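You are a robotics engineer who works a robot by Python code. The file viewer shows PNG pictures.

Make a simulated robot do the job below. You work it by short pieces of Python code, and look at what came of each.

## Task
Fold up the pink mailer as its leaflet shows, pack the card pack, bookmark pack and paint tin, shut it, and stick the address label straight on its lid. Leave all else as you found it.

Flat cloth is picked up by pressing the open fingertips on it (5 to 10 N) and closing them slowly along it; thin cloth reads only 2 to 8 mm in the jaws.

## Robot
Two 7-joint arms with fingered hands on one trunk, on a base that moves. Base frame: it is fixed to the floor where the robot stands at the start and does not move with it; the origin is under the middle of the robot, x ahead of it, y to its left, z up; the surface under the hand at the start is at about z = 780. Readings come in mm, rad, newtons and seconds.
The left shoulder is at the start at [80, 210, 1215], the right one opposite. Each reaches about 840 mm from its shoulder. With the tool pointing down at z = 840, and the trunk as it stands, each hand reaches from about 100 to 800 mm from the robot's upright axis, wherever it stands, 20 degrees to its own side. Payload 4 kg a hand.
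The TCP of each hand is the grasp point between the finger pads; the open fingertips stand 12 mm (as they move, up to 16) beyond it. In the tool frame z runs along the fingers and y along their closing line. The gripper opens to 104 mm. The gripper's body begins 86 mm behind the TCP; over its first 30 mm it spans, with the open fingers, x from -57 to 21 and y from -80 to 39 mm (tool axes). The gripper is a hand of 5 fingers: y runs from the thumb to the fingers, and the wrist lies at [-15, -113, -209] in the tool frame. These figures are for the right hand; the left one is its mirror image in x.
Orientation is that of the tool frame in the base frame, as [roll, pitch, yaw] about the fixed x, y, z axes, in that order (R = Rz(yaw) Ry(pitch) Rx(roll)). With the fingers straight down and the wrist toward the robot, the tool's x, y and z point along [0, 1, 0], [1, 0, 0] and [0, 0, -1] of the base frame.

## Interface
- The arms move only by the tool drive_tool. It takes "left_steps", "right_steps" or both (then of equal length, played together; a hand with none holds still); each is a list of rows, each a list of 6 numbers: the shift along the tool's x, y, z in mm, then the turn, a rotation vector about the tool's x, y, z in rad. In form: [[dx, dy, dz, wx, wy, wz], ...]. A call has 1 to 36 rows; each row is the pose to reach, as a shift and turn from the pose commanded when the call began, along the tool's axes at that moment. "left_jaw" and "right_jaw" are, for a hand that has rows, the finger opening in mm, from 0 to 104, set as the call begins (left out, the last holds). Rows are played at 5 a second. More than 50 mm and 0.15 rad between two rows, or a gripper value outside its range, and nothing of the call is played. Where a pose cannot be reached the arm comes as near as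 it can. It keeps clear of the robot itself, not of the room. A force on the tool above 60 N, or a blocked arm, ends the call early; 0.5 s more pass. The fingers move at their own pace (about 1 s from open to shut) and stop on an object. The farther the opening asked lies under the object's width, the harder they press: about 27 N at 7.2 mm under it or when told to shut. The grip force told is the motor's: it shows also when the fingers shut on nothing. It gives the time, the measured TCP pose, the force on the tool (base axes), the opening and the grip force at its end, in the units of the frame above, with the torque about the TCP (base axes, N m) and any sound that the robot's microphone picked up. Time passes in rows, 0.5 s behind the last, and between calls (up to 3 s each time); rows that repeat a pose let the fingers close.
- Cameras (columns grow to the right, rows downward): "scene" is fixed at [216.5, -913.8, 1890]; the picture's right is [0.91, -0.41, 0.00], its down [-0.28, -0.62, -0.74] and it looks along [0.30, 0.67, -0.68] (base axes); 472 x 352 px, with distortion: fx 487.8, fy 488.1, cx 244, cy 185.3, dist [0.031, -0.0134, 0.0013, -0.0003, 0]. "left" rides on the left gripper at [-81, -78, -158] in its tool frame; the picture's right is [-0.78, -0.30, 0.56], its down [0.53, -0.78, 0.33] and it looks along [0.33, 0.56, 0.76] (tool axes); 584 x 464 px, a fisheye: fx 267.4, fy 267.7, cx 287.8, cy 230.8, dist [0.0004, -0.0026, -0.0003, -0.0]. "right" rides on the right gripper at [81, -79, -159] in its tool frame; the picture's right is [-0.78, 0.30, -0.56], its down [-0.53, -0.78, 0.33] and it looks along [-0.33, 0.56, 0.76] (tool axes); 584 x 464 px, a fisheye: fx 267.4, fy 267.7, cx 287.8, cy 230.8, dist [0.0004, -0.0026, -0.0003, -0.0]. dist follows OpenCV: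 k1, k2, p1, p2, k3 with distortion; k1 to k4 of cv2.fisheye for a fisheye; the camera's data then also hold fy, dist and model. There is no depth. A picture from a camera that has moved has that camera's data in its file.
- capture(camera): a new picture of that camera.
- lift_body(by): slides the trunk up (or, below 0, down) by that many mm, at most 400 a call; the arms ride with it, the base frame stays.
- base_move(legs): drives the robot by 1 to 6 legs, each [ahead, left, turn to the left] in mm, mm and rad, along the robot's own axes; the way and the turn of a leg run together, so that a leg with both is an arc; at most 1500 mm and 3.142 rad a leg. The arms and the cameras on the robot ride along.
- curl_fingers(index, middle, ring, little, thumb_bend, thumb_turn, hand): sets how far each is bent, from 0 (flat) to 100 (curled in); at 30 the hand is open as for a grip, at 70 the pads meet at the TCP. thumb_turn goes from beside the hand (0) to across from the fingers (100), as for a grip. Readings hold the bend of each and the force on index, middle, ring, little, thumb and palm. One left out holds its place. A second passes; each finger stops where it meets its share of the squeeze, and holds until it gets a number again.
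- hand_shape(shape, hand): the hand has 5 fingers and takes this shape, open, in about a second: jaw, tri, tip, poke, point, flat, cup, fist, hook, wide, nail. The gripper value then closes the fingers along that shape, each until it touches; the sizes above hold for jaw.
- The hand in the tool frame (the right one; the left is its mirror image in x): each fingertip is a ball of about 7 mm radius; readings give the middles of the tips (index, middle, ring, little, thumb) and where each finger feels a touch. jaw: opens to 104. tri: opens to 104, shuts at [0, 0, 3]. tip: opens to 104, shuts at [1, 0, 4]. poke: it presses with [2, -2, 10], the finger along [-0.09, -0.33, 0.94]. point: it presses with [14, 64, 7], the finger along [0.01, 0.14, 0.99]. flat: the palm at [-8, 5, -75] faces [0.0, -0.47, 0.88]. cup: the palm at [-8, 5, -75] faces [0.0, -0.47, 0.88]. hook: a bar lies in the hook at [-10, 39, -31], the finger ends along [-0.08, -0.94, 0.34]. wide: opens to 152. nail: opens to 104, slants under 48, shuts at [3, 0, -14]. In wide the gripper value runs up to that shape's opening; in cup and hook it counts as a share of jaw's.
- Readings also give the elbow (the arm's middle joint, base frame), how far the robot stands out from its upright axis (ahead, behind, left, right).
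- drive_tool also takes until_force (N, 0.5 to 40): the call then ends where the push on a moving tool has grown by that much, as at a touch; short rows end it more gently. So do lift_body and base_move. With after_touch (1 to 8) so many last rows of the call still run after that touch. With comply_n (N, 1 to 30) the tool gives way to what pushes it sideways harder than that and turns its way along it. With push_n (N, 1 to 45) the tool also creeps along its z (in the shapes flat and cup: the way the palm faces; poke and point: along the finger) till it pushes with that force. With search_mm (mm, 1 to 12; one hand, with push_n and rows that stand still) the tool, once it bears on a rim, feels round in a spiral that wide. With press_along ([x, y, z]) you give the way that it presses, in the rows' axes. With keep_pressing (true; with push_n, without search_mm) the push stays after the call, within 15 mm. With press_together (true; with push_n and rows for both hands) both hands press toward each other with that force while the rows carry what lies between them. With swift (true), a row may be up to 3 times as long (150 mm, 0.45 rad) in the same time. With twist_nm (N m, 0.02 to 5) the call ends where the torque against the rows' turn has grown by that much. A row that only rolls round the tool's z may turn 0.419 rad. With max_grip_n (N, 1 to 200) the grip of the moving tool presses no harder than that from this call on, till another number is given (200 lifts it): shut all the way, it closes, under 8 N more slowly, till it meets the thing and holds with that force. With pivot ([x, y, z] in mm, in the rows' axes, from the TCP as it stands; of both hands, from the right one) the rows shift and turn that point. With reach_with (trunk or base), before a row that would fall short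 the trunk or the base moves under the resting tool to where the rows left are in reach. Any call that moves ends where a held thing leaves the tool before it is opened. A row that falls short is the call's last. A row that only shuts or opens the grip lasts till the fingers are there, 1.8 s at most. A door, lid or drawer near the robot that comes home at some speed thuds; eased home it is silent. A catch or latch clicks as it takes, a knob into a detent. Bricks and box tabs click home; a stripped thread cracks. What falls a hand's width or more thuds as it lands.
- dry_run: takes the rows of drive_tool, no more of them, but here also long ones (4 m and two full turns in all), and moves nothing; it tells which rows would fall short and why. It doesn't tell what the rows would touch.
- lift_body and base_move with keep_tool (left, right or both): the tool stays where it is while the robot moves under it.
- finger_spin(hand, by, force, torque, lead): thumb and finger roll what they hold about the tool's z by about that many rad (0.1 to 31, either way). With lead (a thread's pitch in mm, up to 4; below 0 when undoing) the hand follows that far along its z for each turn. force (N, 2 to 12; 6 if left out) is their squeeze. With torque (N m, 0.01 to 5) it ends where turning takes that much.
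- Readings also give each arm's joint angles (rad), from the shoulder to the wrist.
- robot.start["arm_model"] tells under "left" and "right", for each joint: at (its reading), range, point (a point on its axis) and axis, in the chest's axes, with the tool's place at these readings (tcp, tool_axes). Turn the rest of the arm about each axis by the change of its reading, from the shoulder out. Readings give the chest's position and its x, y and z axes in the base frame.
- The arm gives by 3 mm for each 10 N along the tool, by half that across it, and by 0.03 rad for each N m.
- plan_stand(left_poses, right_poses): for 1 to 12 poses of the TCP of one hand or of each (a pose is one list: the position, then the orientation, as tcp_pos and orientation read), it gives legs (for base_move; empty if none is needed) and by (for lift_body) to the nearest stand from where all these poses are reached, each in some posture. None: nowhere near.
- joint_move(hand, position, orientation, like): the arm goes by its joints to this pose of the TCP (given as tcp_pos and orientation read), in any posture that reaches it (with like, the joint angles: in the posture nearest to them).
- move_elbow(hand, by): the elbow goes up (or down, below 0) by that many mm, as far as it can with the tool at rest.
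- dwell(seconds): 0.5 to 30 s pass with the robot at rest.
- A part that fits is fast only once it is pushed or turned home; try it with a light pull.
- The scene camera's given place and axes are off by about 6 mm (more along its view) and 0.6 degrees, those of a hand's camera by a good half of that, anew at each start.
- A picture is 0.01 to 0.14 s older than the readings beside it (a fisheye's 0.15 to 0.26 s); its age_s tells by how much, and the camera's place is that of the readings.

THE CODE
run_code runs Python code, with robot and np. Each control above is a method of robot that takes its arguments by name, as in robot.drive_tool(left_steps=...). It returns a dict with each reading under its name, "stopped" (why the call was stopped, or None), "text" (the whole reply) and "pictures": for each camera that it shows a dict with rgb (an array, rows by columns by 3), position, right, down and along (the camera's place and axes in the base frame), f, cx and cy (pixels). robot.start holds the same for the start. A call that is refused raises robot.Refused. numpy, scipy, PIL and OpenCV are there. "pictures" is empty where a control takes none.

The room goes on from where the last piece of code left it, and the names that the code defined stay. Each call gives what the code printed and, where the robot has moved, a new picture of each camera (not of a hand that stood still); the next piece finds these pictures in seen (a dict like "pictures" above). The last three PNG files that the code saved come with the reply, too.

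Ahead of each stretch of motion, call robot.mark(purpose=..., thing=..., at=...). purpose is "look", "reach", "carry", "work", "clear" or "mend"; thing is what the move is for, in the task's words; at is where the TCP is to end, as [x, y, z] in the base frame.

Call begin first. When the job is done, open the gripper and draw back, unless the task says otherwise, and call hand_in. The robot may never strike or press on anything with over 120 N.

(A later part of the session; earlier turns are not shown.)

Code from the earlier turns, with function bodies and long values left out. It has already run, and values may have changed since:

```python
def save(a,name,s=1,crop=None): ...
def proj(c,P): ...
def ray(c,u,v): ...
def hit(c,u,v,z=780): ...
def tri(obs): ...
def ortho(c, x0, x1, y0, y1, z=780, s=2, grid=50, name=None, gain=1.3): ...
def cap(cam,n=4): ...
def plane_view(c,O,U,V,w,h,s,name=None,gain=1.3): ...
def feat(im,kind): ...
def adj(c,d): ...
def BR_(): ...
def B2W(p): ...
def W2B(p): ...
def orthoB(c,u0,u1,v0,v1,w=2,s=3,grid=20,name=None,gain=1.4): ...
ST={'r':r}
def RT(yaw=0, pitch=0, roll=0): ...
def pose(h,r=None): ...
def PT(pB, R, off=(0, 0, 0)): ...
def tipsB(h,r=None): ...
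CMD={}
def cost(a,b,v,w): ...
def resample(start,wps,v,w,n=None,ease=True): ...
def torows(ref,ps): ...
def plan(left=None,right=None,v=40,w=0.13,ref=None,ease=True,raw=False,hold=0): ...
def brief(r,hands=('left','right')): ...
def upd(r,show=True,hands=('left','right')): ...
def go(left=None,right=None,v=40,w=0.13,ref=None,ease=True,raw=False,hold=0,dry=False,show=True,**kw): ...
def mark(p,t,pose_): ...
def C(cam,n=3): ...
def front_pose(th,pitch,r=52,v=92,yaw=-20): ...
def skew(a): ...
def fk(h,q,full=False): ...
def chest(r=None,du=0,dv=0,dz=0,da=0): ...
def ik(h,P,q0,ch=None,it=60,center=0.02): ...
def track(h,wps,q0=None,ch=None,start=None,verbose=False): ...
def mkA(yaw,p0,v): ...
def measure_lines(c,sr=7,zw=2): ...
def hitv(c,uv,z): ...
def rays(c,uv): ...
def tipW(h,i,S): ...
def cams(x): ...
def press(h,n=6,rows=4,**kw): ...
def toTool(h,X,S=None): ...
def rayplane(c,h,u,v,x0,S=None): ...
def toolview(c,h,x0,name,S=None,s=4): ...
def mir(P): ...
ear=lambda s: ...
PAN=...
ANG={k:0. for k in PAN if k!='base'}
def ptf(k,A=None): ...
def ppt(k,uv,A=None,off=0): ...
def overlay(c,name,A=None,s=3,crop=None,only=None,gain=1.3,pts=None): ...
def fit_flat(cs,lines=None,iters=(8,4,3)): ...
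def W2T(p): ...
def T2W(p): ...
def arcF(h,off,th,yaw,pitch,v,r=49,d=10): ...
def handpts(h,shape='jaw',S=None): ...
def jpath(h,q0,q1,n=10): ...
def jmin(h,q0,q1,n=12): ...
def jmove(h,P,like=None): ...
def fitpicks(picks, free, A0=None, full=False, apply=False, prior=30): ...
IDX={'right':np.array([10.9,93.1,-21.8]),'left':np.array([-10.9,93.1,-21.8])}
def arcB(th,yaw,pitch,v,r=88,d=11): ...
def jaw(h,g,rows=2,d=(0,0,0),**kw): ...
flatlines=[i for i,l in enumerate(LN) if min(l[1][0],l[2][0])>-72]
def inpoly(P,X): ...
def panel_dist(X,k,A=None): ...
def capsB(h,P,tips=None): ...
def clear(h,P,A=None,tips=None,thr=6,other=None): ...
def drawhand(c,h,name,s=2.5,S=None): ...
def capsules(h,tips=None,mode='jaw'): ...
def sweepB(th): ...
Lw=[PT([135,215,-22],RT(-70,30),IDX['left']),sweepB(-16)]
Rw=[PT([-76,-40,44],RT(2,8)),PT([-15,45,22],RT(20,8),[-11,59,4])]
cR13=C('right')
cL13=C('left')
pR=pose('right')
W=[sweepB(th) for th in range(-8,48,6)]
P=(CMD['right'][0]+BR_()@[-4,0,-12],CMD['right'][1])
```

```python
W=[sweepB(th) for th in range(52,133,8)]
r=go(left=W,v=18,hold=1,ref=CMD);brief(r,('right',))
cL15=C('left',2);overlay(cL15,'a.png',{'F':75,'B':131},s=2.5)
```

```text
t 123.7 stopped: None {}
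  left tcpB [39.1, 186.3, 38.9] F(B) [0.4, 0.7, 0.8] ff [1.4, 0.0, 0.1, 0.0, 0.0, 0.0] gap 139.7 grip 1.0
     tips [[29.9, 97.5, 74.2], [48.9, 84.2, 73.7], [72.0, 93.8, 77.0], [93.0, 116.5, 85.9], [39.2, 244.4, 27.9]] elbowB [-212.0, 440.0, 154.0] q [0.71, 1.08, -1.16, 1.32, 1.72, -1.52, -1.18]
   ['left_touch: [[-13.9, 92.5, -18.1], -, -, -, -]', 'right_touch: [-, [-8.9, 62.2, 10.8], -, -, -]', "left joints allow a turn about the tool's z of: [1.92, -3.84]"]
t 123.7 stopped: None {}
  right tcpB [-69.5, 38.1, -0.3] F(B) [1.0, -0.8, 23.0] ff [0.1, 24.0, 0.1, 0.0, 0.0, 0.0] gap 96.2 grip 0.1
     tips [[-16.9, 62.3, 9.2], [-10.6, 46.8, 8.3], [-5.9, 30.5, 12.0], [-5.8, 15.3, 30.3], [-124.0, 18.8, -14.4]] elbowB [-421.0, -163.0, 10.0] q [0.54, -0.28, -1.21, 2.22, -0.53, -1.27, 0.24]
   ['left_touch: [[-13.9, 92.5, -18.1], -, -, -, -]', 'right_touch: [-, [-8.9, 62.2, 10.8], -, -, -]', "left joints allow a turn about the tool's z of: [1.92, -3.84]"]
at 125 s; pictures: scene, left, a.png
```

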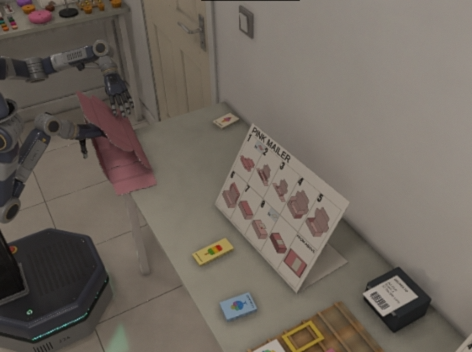

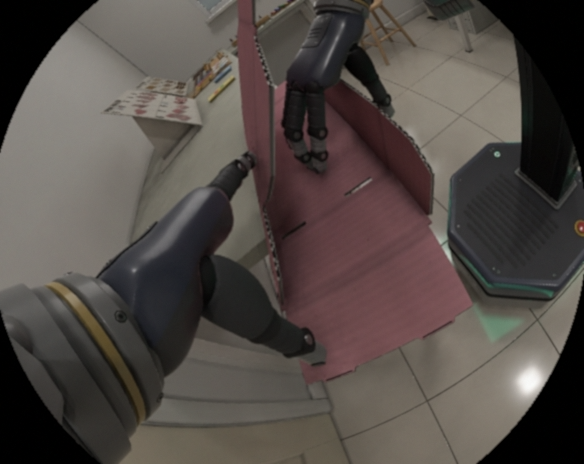

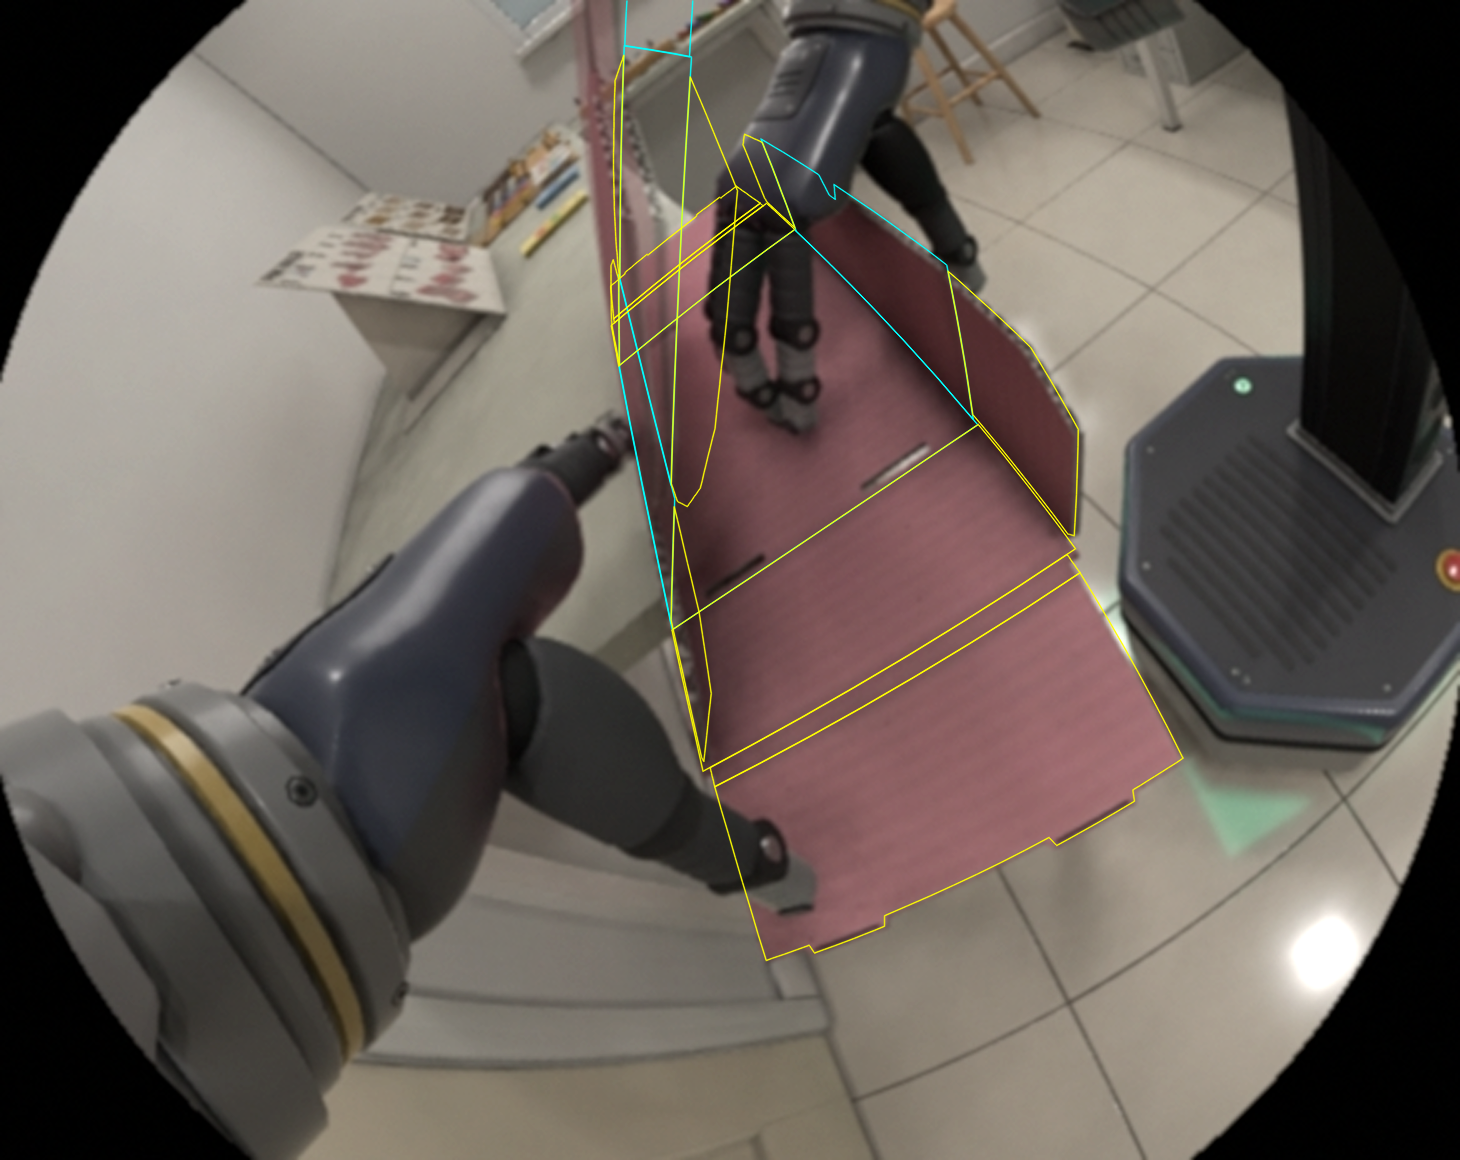

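```python
W=[arcB(th,-90,p,96,r=82) for th,p in((137,3),(142,0),(146,-2))]
r=go(left=W,v=6,hold=4,ref=CMD);brief(r,('right',))
cL16=C('left',2);overlay(cL16,'a.png',{'F':75,'B':139},s=2.5)
```

```text
t 128.8 stopped: None {}
  left tcpB [23.8, 188.5, 40.0] F(B) [0.2, 0.0, 0.7] ff [1.4, 0.1, 0.0, 0.0, 0.1, 0.2] gap 148.7 grip 0.6
     tips [[14.5, 86.5, 67.2], [34.7, 82.4, 57.0], [56.1, 90.6, 61.4], [77.2, 111.2, 74.2], [24.3, 247.7, 39.4]] elbowB [-208.0, 443.0, 166.0] q [0.7, 1.13, -1.21, 1.44, 1.61, -1.54, -1.04]
   ['left_touch: [[-13.0, 100.4, -25.2], -, -, -, -]', 'right_touch: [-, [-9.0, 62.0, 10.5], -, -, -]', "left joints allow a turn about the tool's z of: [2.094, -3.665]"]
t 128.8 stopped: None {}
  right tcpB [-69.8, 38.2, -0.2] F(B) [2.8, -0.2, 23.2] ff [0.1, 23.2, 0.0, 0.1, 0.1, 0.0] gap 96.2 grip 0.1
     tips [[-17.2, 62.5, 9.4], [-10.9, 47.0, 8.5], [-6.2, 30.7, 12.2], [-6.1, 15.5, 30.5], [-124.3, 18.8, -14.4]] elbowB [-421.0, -163.0, 10.0] q [0.54, -0.28, -1.21, 2.22, -0.53, -1.27, 0.24]
   ['left_touch: [[-13.0, 100.4, -25.2], -, -, -, -]', 'right_touch: [-, [-9.0, 62.0, 10.5], -, -, -]', "left joints allow a turn about the tool's z of: [2.094, -3.665]"]
at 130 s; pictures: scene, left, a.png
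```

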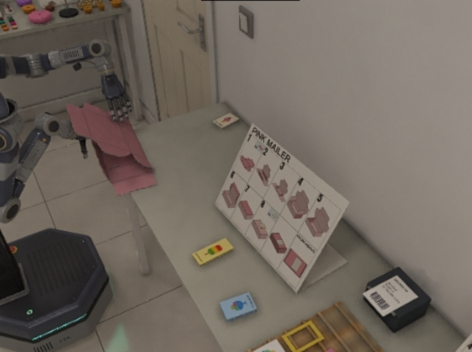

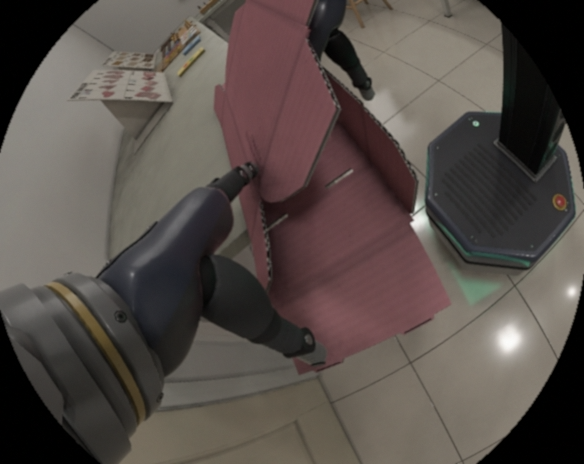

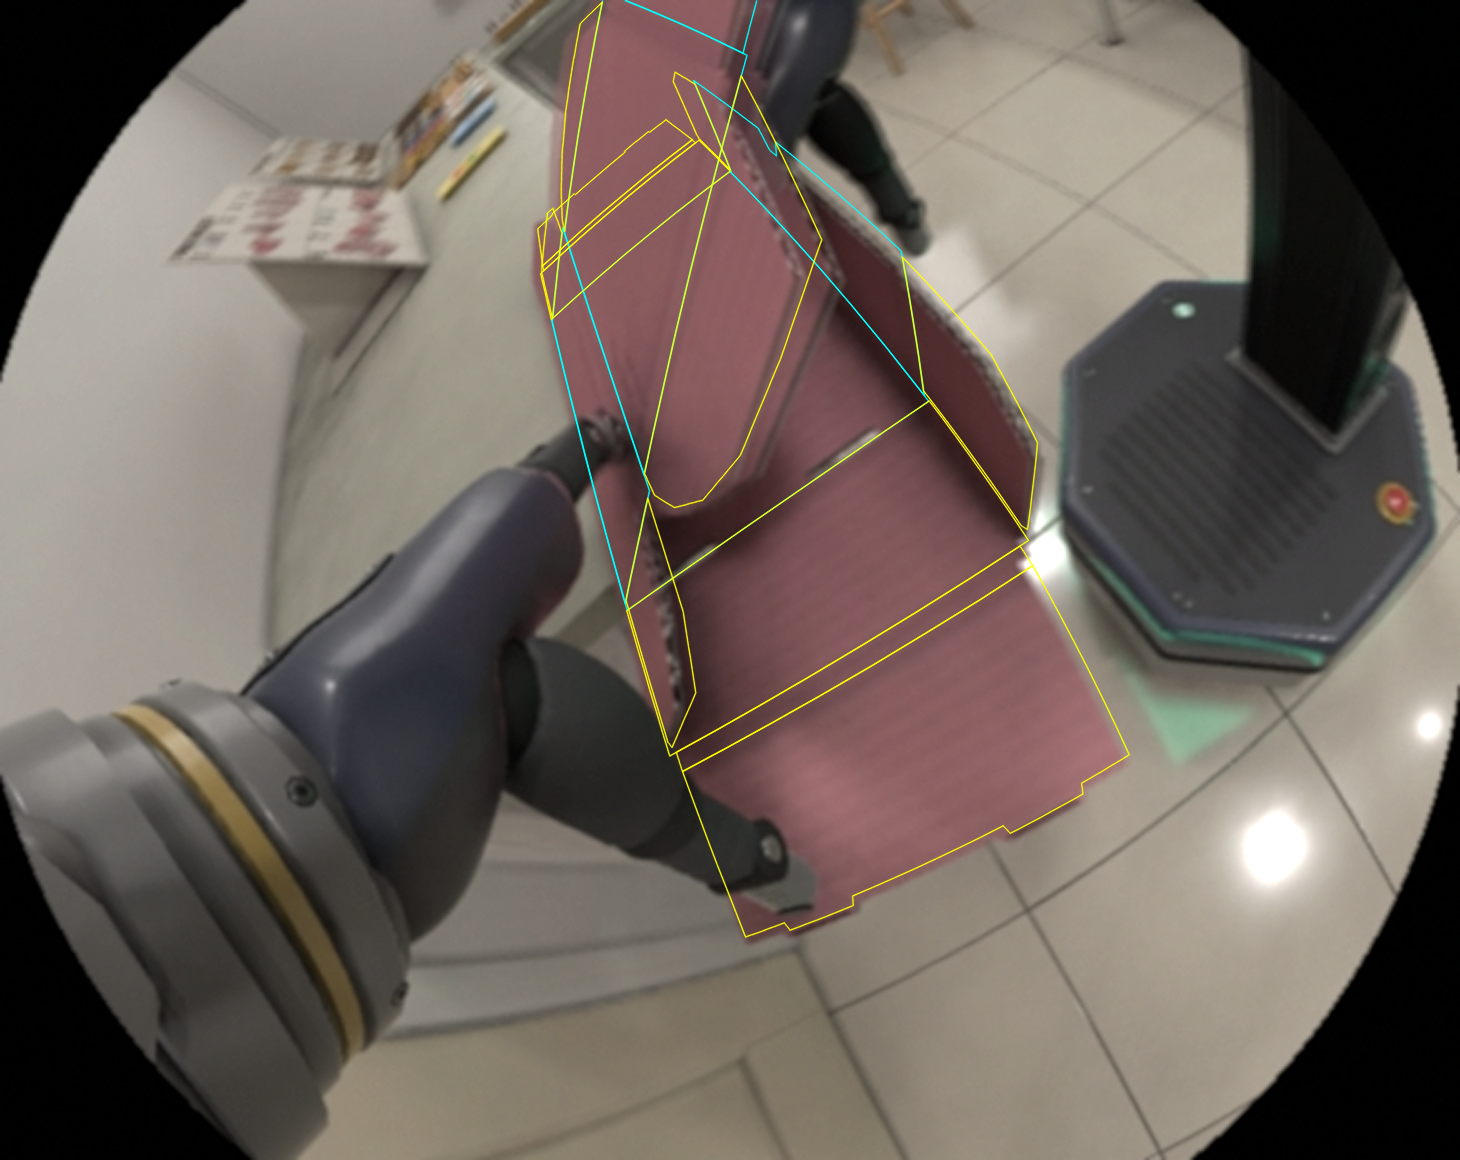

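```python
c=C('left',1);overlay(c,'b.png',{'F':75,'B':135,'L':5},s=2.5,only=['B','L','eBL','fL','F'])
W=[arcB(125,-90,3,100,r=84,d=14),arcB(100,-90,12,125,r=86,d=16),arcB(75,-90,20,150,r=88,d=18),arcB(68,-88,22,215,r=88,d=18)]
mark('clear','pink mailer back wall',W[-1])
r=go(left=W,v=25,hold=2,ref=CMD)
cL17=C('left',1);cR17=C('right',2);overlay(cL17,'a.png',{'F':75,'B':75},s=2.5);overlay(cR17,'c.png',{'F':75,'B':75},s=2.5)
```

```text
t 134.6 stopped: None {}
  left tcpB [134.8, 294.8, 22.4] F(B) [1.3, -0.1, -1.0] ff [0.1, 0.0, 0.0, 0.0, 0.0, 0.0] gap 142.7 grip 0.1
     tips [[126.4, 215.3, 81.1], [147.7, 204.5, 80.5], [170.0, 214.7, 81.0], [190.3, 239.4, 84.4], [133.4, 348.8, -1.7]] elbowB [-139.0, 391.0, 203.0] q [0.43, 1.28, -0.94, 0.25, 1.87, -1.77, -1.84]
   ['right_touch: [-, [-8.8, 62.2, 11.6], -, -, -]', "left joints allow a turn about the tool's z of: [0.0, -4.014]"]
at 136 s; pictures: scene, left, b.png, a.png, c.png
```

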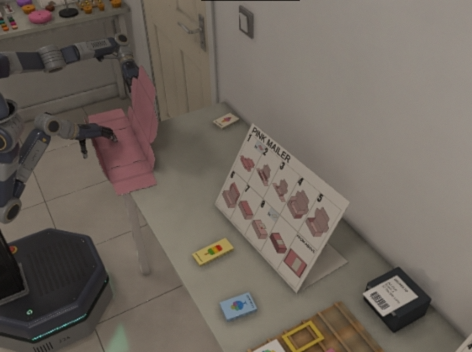

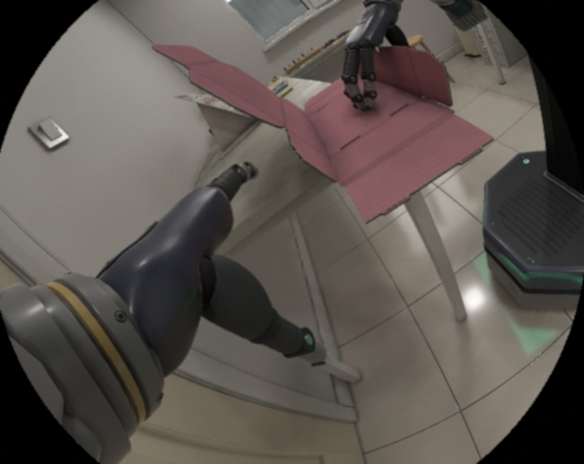

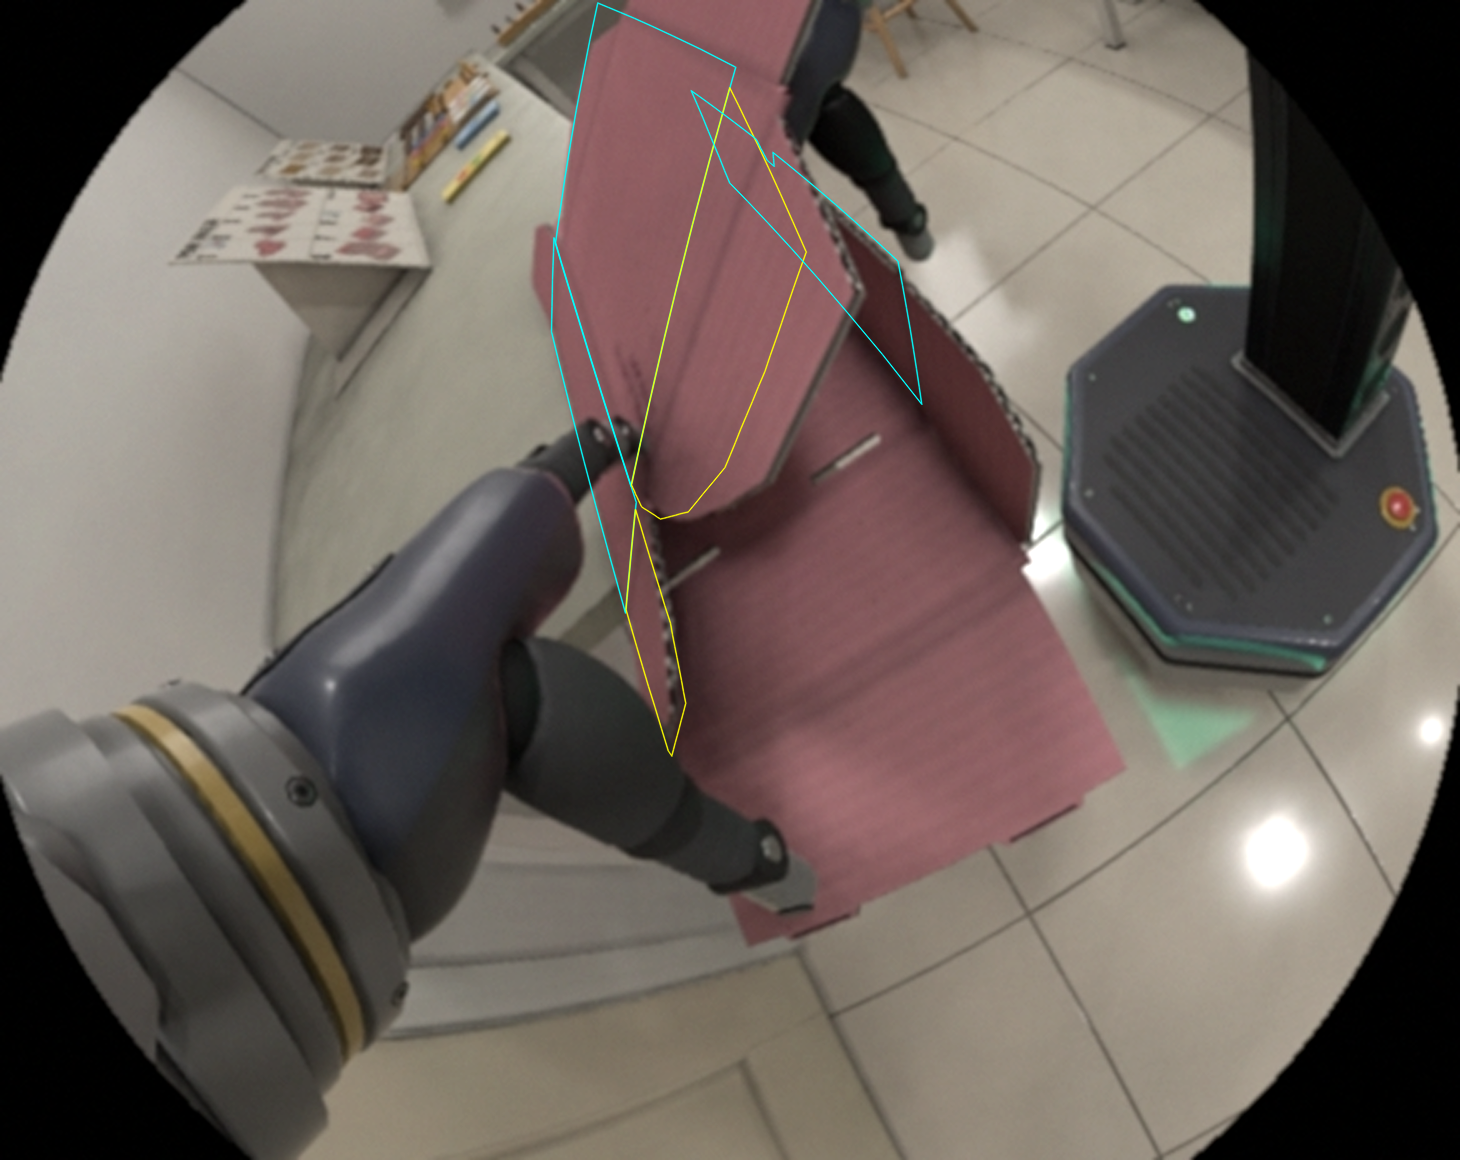

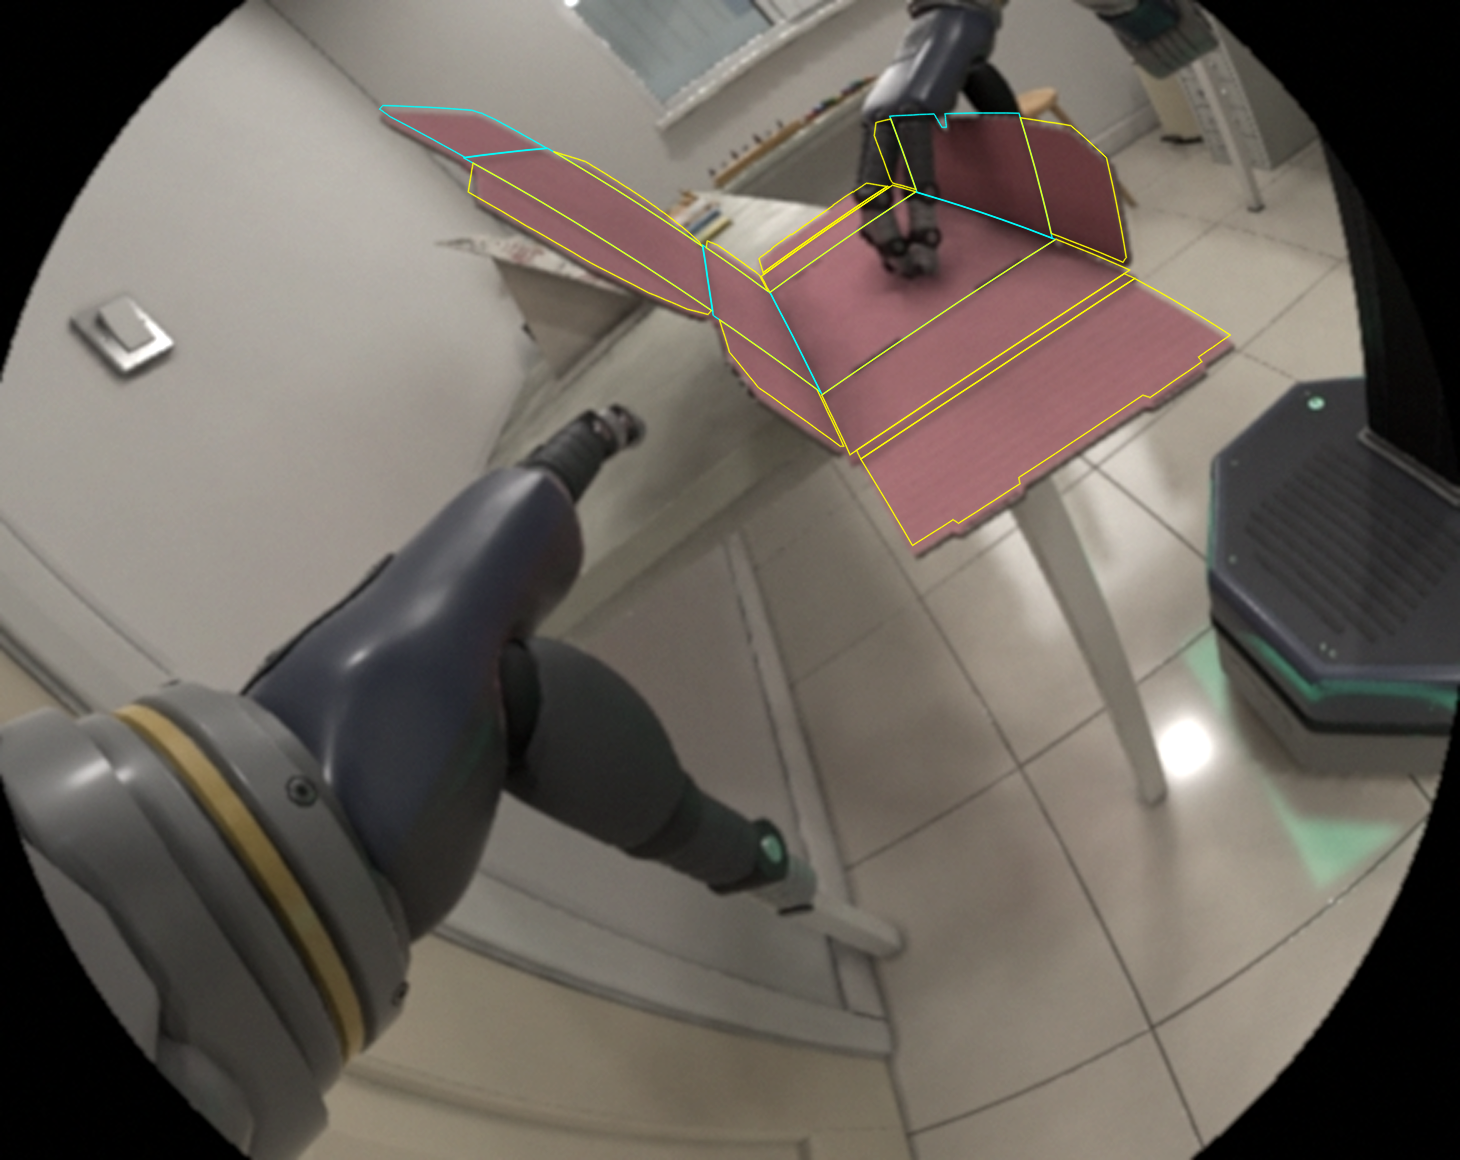

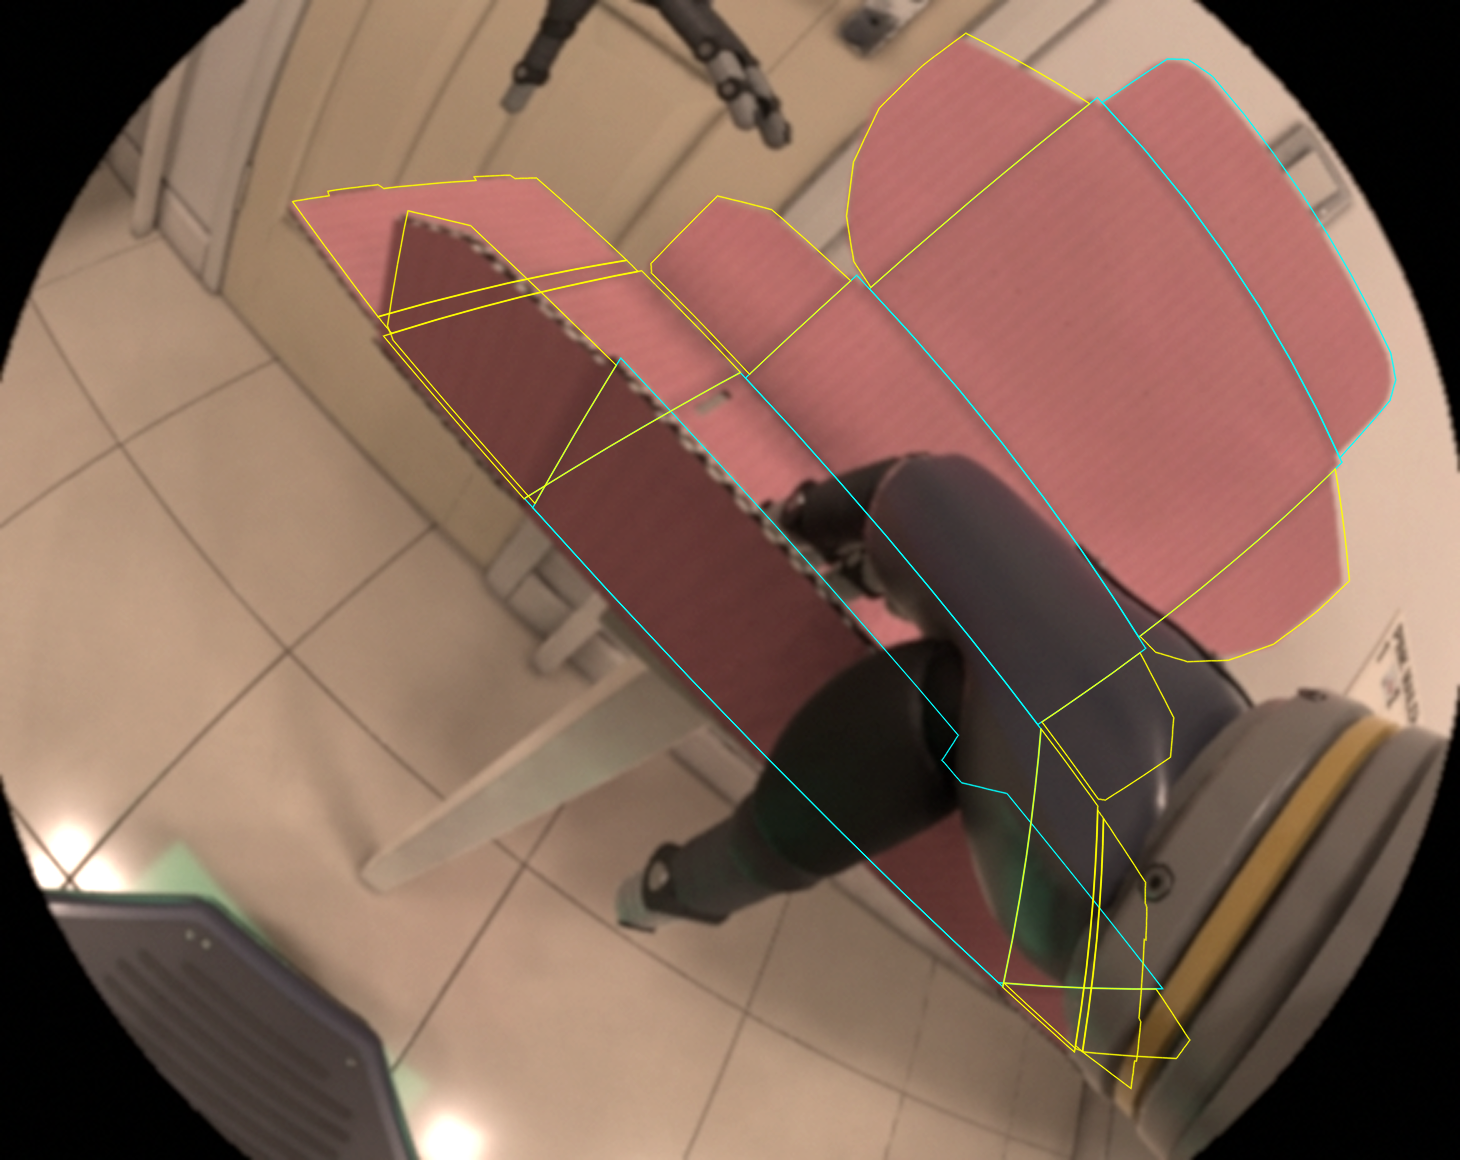

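```python
ANG.update(F=75,B=74.5)
def earP(k,e,h,yaw,pitch,rho=24,s=50,d=10.5,A=None):
    su=1 if k[1]=='B' else -1;sv=1 if k[2]=='L' else -1
    X=ppt(k,(su*(74.4+rho),sv*(112.5+s)),{**(A or {}),k:e},off=-d);return PT(X,RT(yaw,pitch),IDX[h])
mark('reach','pink mailer left ears',earP('eBL',-12,'left',-90,-12))
upd(robot.curl_fingers(hand='left',middle=100,ring=100,little=100),hands=('left',));print(ST['r']['left_fingertips'])
oth=capsB('right',pose('right'))
es=[-12,5,25,45,65,85,105,125,140,152]
EB=[earP('eBL',e,'left',-90,-12) for e in es];EF=[earP('eFL',e,'left',-88,-12) for e in es]
for e,P in zip(es,EB): print('B',e,np.round(W2B(P[0]+P[1]@IDX['left'])),clear('left',P,{'eBL':min(max(e,0),135)},other=oth,thr=4),clear('right',pose('right'),{'eBL':min(e,138)},thr=1))
for e,P in zip(es,EF): print('F',e,np.round(W2B(P[0]+P[1]@IDX['left'])),clear('left',P,{'eBL':75,'eFL':min(max(e,0),135)},other=oth,thr=4),clear('right',pose('right'),{'eFL':min(e,138)},thr=1))
print(track('left',EB+EF)[:2])
```

```text
t 137.9 stopped: None {}
  left tcpB [134.7, 294.7, 22.3] F(B) [0.3, -0.2, 0.4] ff [0.0, 0.0, 0.0, 0.0, 0.0, 0.0] gap 142.6 grip 0.0
     tips [[126.2, 215.1, 80.8], [146.5, 239.7, 34.9], [168.9, 249.7, 37.1], [191.2, 261.4, 51.9], [133.4, 348.8, -1.7]] elbowB [-139.0, 391.0, 203.0] q [0.43, 1.28, -0.94, 0.25, 1.87, -1.77, -1.84]
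   ['right_touch: [-, [-8.8, 61.5, 11.1], -, -, -]']
[[-11.0, 95.4, -24.9], [10.4, 56.1, 8.6], [33.0, 48.2, 2.9], [55.4, 43.3, -15.2], [0.2, -59.1, 2.3]]
B -12 [101. 159.  20.] {'eBL:i1': 1, 'eBL:i2': -1} {'base:i3': 1, 'base:m3': 0}
B 5 [ 87. 163.  24.] {'eBL:i1': 1, 'eBL:i2': -8, 'eBL:i3': -5} {'base:i3': 1, 'base:m3': 0}
B 25 [ 70. 162.  28.] {'eBL:i1': 3, 'eBL:i2': -5, 'eBL:i3': -3} {'base:i3': 1, 'base:m3': 0}
B 45 [ 54. 155.  33.] {'eBL:i2': -3, 'eBL:i3': -2, 'iL:m3': 3} {'base:i3': 1, 'base:m3': 0}
B 65 [ 41. 143.  36.] {'eBL:i2': -1, 'eBL:i3': -2} {'base:i3': 1, 'base:m3': 0}
B 85 [ 34. 127.  38.] {'eBL:i2': 1, 'eBL:i3': -2} {'base:i3': 1, 'base:m3': 0}
B 105 [ 32. 110.  39.] {'eBL:i2': 3, 'eBL:i3': -2, 'fL:l1': 3} {'base:i3': 1, 'base:m3': 0}
B 125 [36. 92. 38.] {'eBL:i3': -1, 'fL:l1': -11, 'fL:l2': -7, 'fL:palm': -6} {'base:i3': 1, 'base:m3': 0}
B 140 [42. 81. 36.] {'B:r1': -3, 'B:r2': -5, 'B:r3': -1, 'L:r1': 3, 'eBL:i2': 0, 'eBL:i3': -5, 'eBL:m1': 3, 'eBL:m2': 2, 'eBL:m3': 3, 'eBL:r1': -8, 'eBL:r2': -8, 'eBL:r3': -2, 'fL:l1': -10, 'fL:l2': -2, 'fL:palm': -13, 'fL:r1': 0, 'fL:r2': 3} {'base:i3': 1, 'base:m3': 0}
B 152 [49. 73. 34.] {'B:m2': 2, 'B:m3': 0, 'B:r1': -11, 'B:r2': -10, 'B:r3': -1, 'L:r1': -6, 'L:r2': 0, 'base:m3': 3, 'eBL:i1': 3, 'eBL:i2': -10, 'eBL:i3': -8, 'eBL:m1': -7, 'eBL:m2': -9, 'eBL:m3': -7, 'eBL:r1': -6, 'eBL:r2': -2, 'eBL:r3': 3, 'fL:l1': -6, 'fL:palm': -15, 'fL:r1': -8, 'fL:r2': 0, 'sL:m3': 3} {'base:i3': 1, 'base:m3': 0}
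F -12 [-101.  159.   20.] {'eFL:i1': 3, 'eFL:i2': 2, 'eFL:m1': -3, 'eFL:m2': -2, 'eFL:m3': 3, 'iL:m3': 3, 'iL:r3': -4} {'base:i3': 1, 'base:m3': 0}
F 5 [-87. 163.  24.] {'eFL:i1': 1, 'eFL:i2': -7, 'eFL:i3': -3, 'iL:m3': -7, 'iL:r3': 0} {'base:i3': 1, 'base:m3': 0}
F 25 [-69. 162.  28.] {'eFL:i1': 4, 'eFL:i2': -4, 'eFL:i3': -2, 'iL:m3': -3} {'base:i3': 1, 'base:m3': 0}
F 45 [-54. 155.  33.] {'eFL:i2': -2, 'eFL:i3': -2, 'iL:m3': 1, 'rL:m3': 4} {'base:i3': 1, 'base:m3': 0}
F 65 [-41. 143.  36.] {'eFL:i2': 0, 'eFL:i3': -2} {'base:i3': 1, 'base:m3': 0}
F 85 [-33. 127.  38.] {'eFL:i2': 1, 'eFL:i3': -2} {'base:i3': 1, 'base:m3': 0}
F 105 [-31. 110.  39.] {'eFL:i2': 3, 'eFL:i3': -2} {'base:i3': 1, 'base:m3': 0}
F 125 [-35.  92.  38.] {'eBL:l1': -1, 'eBL:l2': -7, 'eBL:l3': -3, 'eBL:r2': -2, 'eBL:r3': -1, 'eFL:i2': 4, 'eFL:i3': -1, 'hand:i3-i2': 13} {'base:i3': 1, 'base:m3': 0}
F 140 [-42.  81.  36.] {'eBL:l1': 3, 'eBL:l2': -3, 'eBL:l3': -8, 'eBL:r3': 4, 'eFL:i2': 0, 'eFL:i3': -5, 'hand:i3-i2': 4} {'base:i3': 1, 'base:m3': 0, 'eFL:i1': -9, 'eFL:i2': -8, 'eFL:i3': -2}
F 152 [-49.  73.  34.] {'base:m3': 3, 'eBL:l3': -3, 'eFL:i1': 1, 'eFL:i2': -9, 'eFL:i3': -7, 'hand:i2-i1': 0, 'sL:m3': 3} {'base:i3': 1, 'base:m3': 0, 'eFL:i1': -9, 'eFL:i2': -8, 'eFL:i3': -2}
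(np.float64(0.0), np.float64(0.33))
at 138 s; pictures: scene
```

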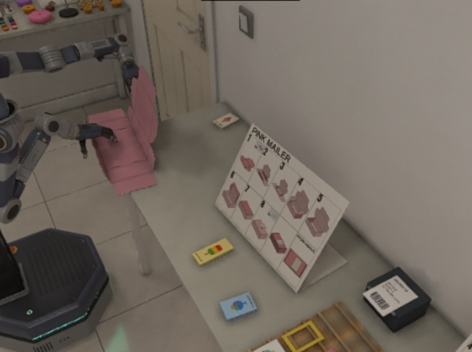

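```python
d=robot.dry_run(left_steps=[[0]*6]);print(d['text'])
import re,ast
tp=np.array(ast.literal_eval(re.search(r'\[\[.*?\]\]',d['text']).group(0)));p,R=pose('left');tipsPtL=(tp-p)@R;print(np.round(tipsPtL))
def minclear(h,P,A,tips,skip=('i3',),other=None,skipk=None):
    X,Rr,N=capsB(h,P,tips);best=(99,'')
    for k in PAN:
        d=panel_dist(X,k,A)-Rr
        if k==skipk: d=np.where(np.isin(N,skip),99,np.where(N=='i2',d+6,d))
        i=d.argmin()
        if d[i]<best[0]: best=(d[i],k+':'+N[i])
    T=W2T(B2W(X));dx=np.maximum(0,-102-T[:,0]);dy=np.maximum(0,T[:,1]-331);dz=np.maximum(X[:,2]+.5,0);d=np.sqrt(dx**2+dy**2+dz**2)-Rr;i=d.argmin()
    if d[i]<best[0]: best=(d[i],'table:'+N[i])
    if other is not None:
        D=np.linalg.norm(X[:,None]-other[0][None],axis=2)-Rr[:,None]-other[1][None]-8
        if D.min()<best[0]: best=(D.min(),'hand')
    return round(float(best[0])),str(best[1])
pR=pose('right');Rnew=(pR[0]+BR_()@[4,-42,0],pR[1]);oth=capsB('right',Rnew)
IDX['left']=np.array([-11,95,-24.5]);IDX['right']=IDX['left']*[-1,1,1]
for k,A0 in(('eBL',{}),('eFL',{'eBL':76})):
    for e in(-10,20,60,100,135,148):
        row=[]
        for yaw in(-105,-90,-75,-60,-45):
            for pitch in(-5,-20):
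                row.append((yaw,pitch)+minclear('left',earP(k,e,'left',yaw,pitch,rho=28,s=52,d=11.5),{**A0,k:max(0,e)},tipsPtL,other=oth,skipk=k))
        print(k,e,sorted(row,key=lambda t:-t[2])[:6])
```

```text
every row is in reach
left fingertips at the last pose, as now bent (base frame): [[513.0, 808.0, 861.0], [531.0, 920.0, 824.0], [544.0, 926.0, 830.0], [554.0, 924.0, 835.0], [521.0, 944.0, 779.0]]
[[-11.  97. -24.]
 [  9. -20. -31.]
 [ 22. -23. -39.]
 [ 32. -20. -43.]
 [  0. -59.   2.]]
eBL -10 [(-105, -5, 10, 'eBL:i1'), (-105, -20, 7, 'eBL:i1'), (-90, -5, 4, 'eBL:i1'), (-90, -20, 3, 'eBL:i1'), (-75, -20, 0, 'eBL:i1'), (-75, -5, -1, 'eBL:i1')]
eBL 20 [(-105, -5, 9, 'eBL:i2'), (-105, -20, 7, 'eBL:i2'), (-90, -5, 7, 'eBL:i2'), (-90, -20, 4, 'eBL:i2'), (-75, -5, 3, 'eBL:i2'), (-75, -20, 1, 'eBL:i2')]
eBL 60 [(-105, -5, 14, 'eBL:i2'), (-90, -5, 13, 'eBL:i2'), (-75, -5, 12, 'eBL:i2'), (-90, -20, 10, 'eBL:i2'), (-60, -5, 10, 'eBL:i2'), (-105, -20, 9, 'fL:palm')]
eBL 100 [(-90, -5, 17, 'eBL:i2'), (-75, -5, 17, 'eBL:i2'), (-60, -5, 16, 'eBL:i2'), (-45, -5, 15, 'eBL:i2'), (-75, -20, 14, 'eBL:i2'), (-60, -20, 13, 'eBL:i2')]
eBL 135 [(-60, -5, 18, 'eBL:i2'), (-45, -5, 18, 'eBL:i2'), (-60, -20, 15, 'eBL:i2'), (-45, -20, 15, 'eBL:i2'), (-75, -5, 13, 'fL:palm'), (-75, -20, 8, 'fL:palm')]
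eBL 148 [(-60, -5, 17, 'iL:t3'), (-45, -5, 17, 'iL:t3'), (-45, -20, 16, 'eBL:i2'), (-60, -20, 15, 'eBL:i2'), (-75, -5, 3, 'fL:palm'), (-75, -20, 0, 'fL:palm')]
eFL -10 [(-45, -5, 19, 'eFL:i2'), (-60, -5, 17, 'eFL:i2'), (-45, -20, 16, 'eFL:i1'), (-60, -20, 13, 'eFL:i1'), (-75, -5, 12, 'eFL:i1'), (-75, -20, 9, 'eFL:i1')]
eFL 20 [(-45, -5, 12, 'eFL:i2'), (-60, -5, 11, 'eFL:i2'), (-75, -5, 9, 'eFL:i2'), (-45, -20, 9, 'eFL:i2'), (-60, -20, 8, 'eFL:i2'), (-90, -5, 7, 'eFL:i2')]
eFL 60 [(-60, -5, 15, 'eFL:i2'), (-75, -5, 14, 'eFL:i2'), (-45, -5, 14, 'eFL:i2'), (-90, -5, 13, 'eFL:i2'), (-105, -5, 12, 'eFL:i2'), (-75, -20, 11, 'eFL:i2')]
eFL 100 [(-105, -5, 17, 'eFL:i2'), (-90, -5, 17, 'eFL:i2'), (-75, -5, 16, 'eFL:i2'), (-105, -20, 14, 'eFL:i2'), (-60, -5, 14, 'eFL:i2'), (-90, -20, 13, 'eFL:i2')]
eFL 135 [(-90, -5, 15, 'eFL:i2'), (-90, -20, 13, 'eFL:i2'), (-75, -5, 13, 'eFL:i2'), (-75, -20, 12, 'eFL:i2'), (-60, -5, 11, 'eFL:i2'), (-60, -20, 10, 'eFL:i2')]
eFL 148 [(-90, -5, 14, 'eFL:i2'), (-90, -20, 13, 'eFL:i2'), (-75, -5, 11, 'eFL:i2'), (-75, -20, 11, 'eFL:i2'), (-60, -20, 7, 'eFL:i1'), (-105, -20, 6, 'eBL:r1')]
at 140 s; pictures: scene
```

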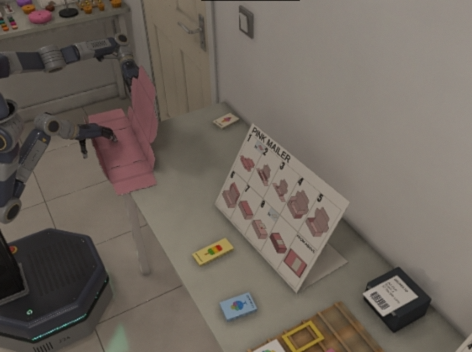

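```python
def earPath(k,h,es,yaws,pitch=-6,A=None): return [earP(k,e,h,np.interp(e,*yaws),pitch,rho=28,s=52,d=11,A=A) for e in es]
es=[-12,5,25,45,65,85,105,125,140,150]
EB=earPath('eBL','left',es,([20,60,100,135],[-97,-90,-75,-58]))
pc,Rc=CMD['right'];sh=BR_()@[2,-42,0]
Rw=[(pc+[0,0,28],Rc),(pc+sh+[0,0,28],Rc),(pc+sh+[0,0,3],Rc)]
mark('reach','pink mailer back left ear',EB[0])
go(left=[PT([118,185,50],RT(-93,6),IDX['left']),EB[0]],right=Rw,v=14,ref={'right':CMD['right']},hold=1)
mark('work','pink mailer back left ear',EB[-1])
r=go(left=EB[1:],v=18,hold=3)
brief(r,('right',))
cL18=C('left',1);cR18=C('right',1);overlay(cL18,'a.png',{'eBL':135},s=2.5);overlay(cR18,'b.png',{'eBL':135},s=2.5)
```

```text
t 144.0 stopped: None {}
  left tcpB [125.4, 254.1, 7.8] F(B) [0.7, 0.2, 0.8] ff [0.0, 0.0, 0.0, 0.1, 0.0, 0.0] gap 143.2 grip 0.1
     tips [[103.0, 158.7, 23.1], [134.8, 253.9, 65.2], [149.2, 254.7, 71.8], [161.5, 253.3, 75.2], [131.0, 313.6, 11.7]] elbowB [-145.0, 397.0, 207.0] q [0.45, 1.28, -1.18, 0.76, 1.64, -1.59, -1.54]
  right tcpB [-73.0, -2.9, 0.1] F(B) [-8.0, -1.3, 21.8] ff [0.1, 21.5, 0.0, 0.0, 0.1, 0.1] gap 96.2 grip 0.1
     tips [[-20.4, 21.7, 9.1], [-14.1, 6.2, 8.1], [-9.2, -10.1, 11.7], [-8.8, -25.3, 30.0], [-127.6, -22.6, -13.4]] elbowB [-459.0, -146.0, 31.0] q [0.53, -0.42, -0.99, 2.32, -0.4, -1.2, -0.0]
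   ['right_touch: [-, [-9.1, 61.8, 10.8], -, -, -]', "left joints allow a turn about the tool's z of: [0.698, -4.189]", "right joints allow a turn about the tool's z of: [0.175, -4.712]"]
t 147.8 stopped: None {}
  left tcpB [6.3, 162.1, 24.7] F(B) [-0.9, 0.1, -0.6] ff [0.5, 0.0, 0.1, 0.0, 0.0, 0.0] gap 138.1 grip 0.3
     tips [[43.3, 77.0, 33.6], [14.4, 167.8, 82.1], [25.2, 177.5, 88.4], [35.8, 184.1, 91.7], [-26.5, 212.0, 28.9]] elbowB [-230.0, 450.0, 156.0] q [0.79, 1.08, -1.35, 1.76, 1.25, -1.33, -0.28]
   ['left_touch: [[-10.6, 99.1, -17.7], -, -, -, -]', 'right_touch: [-, [-8.7, 62.9, 10.9], -, -, -]', "left joints allow a turn about the tool's z of: [2.793, -2.967]"]
t 147.8 stopped: None {}
  right tcpB [-72.2, -3.3, 1.3] F(B) [-4.0, 0.4, 18.8] ff [0.0, 19.5, 0.0, 0.1, 0.0, 0.0] gap 96.2 grip 0.0
     tips [[-19.6, 21.2, 10.2], [-12.8, 5.9, 8.9], [-8.4, -10.6, 13.0], [-8.1, -25.8, 31.4], [-126.8, -22.9, -12.2]] elbowB [-460.0, -145.0, 28.0] q [0.54, -0.42, -0.99, 2.32, -0.39, -1.21, -0.0]
   ['left_touch: [[-10.6, 99.1, -17.7], -, -, -, -]', 'right_touch: [-, [-8.7, 62.9, 10.9], -, -, -]', "left joints allow a turn about the tool's z of: [2.793, -2.967]"]
at 149 s; pictures: scene, right, left, a.png, b.png
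```

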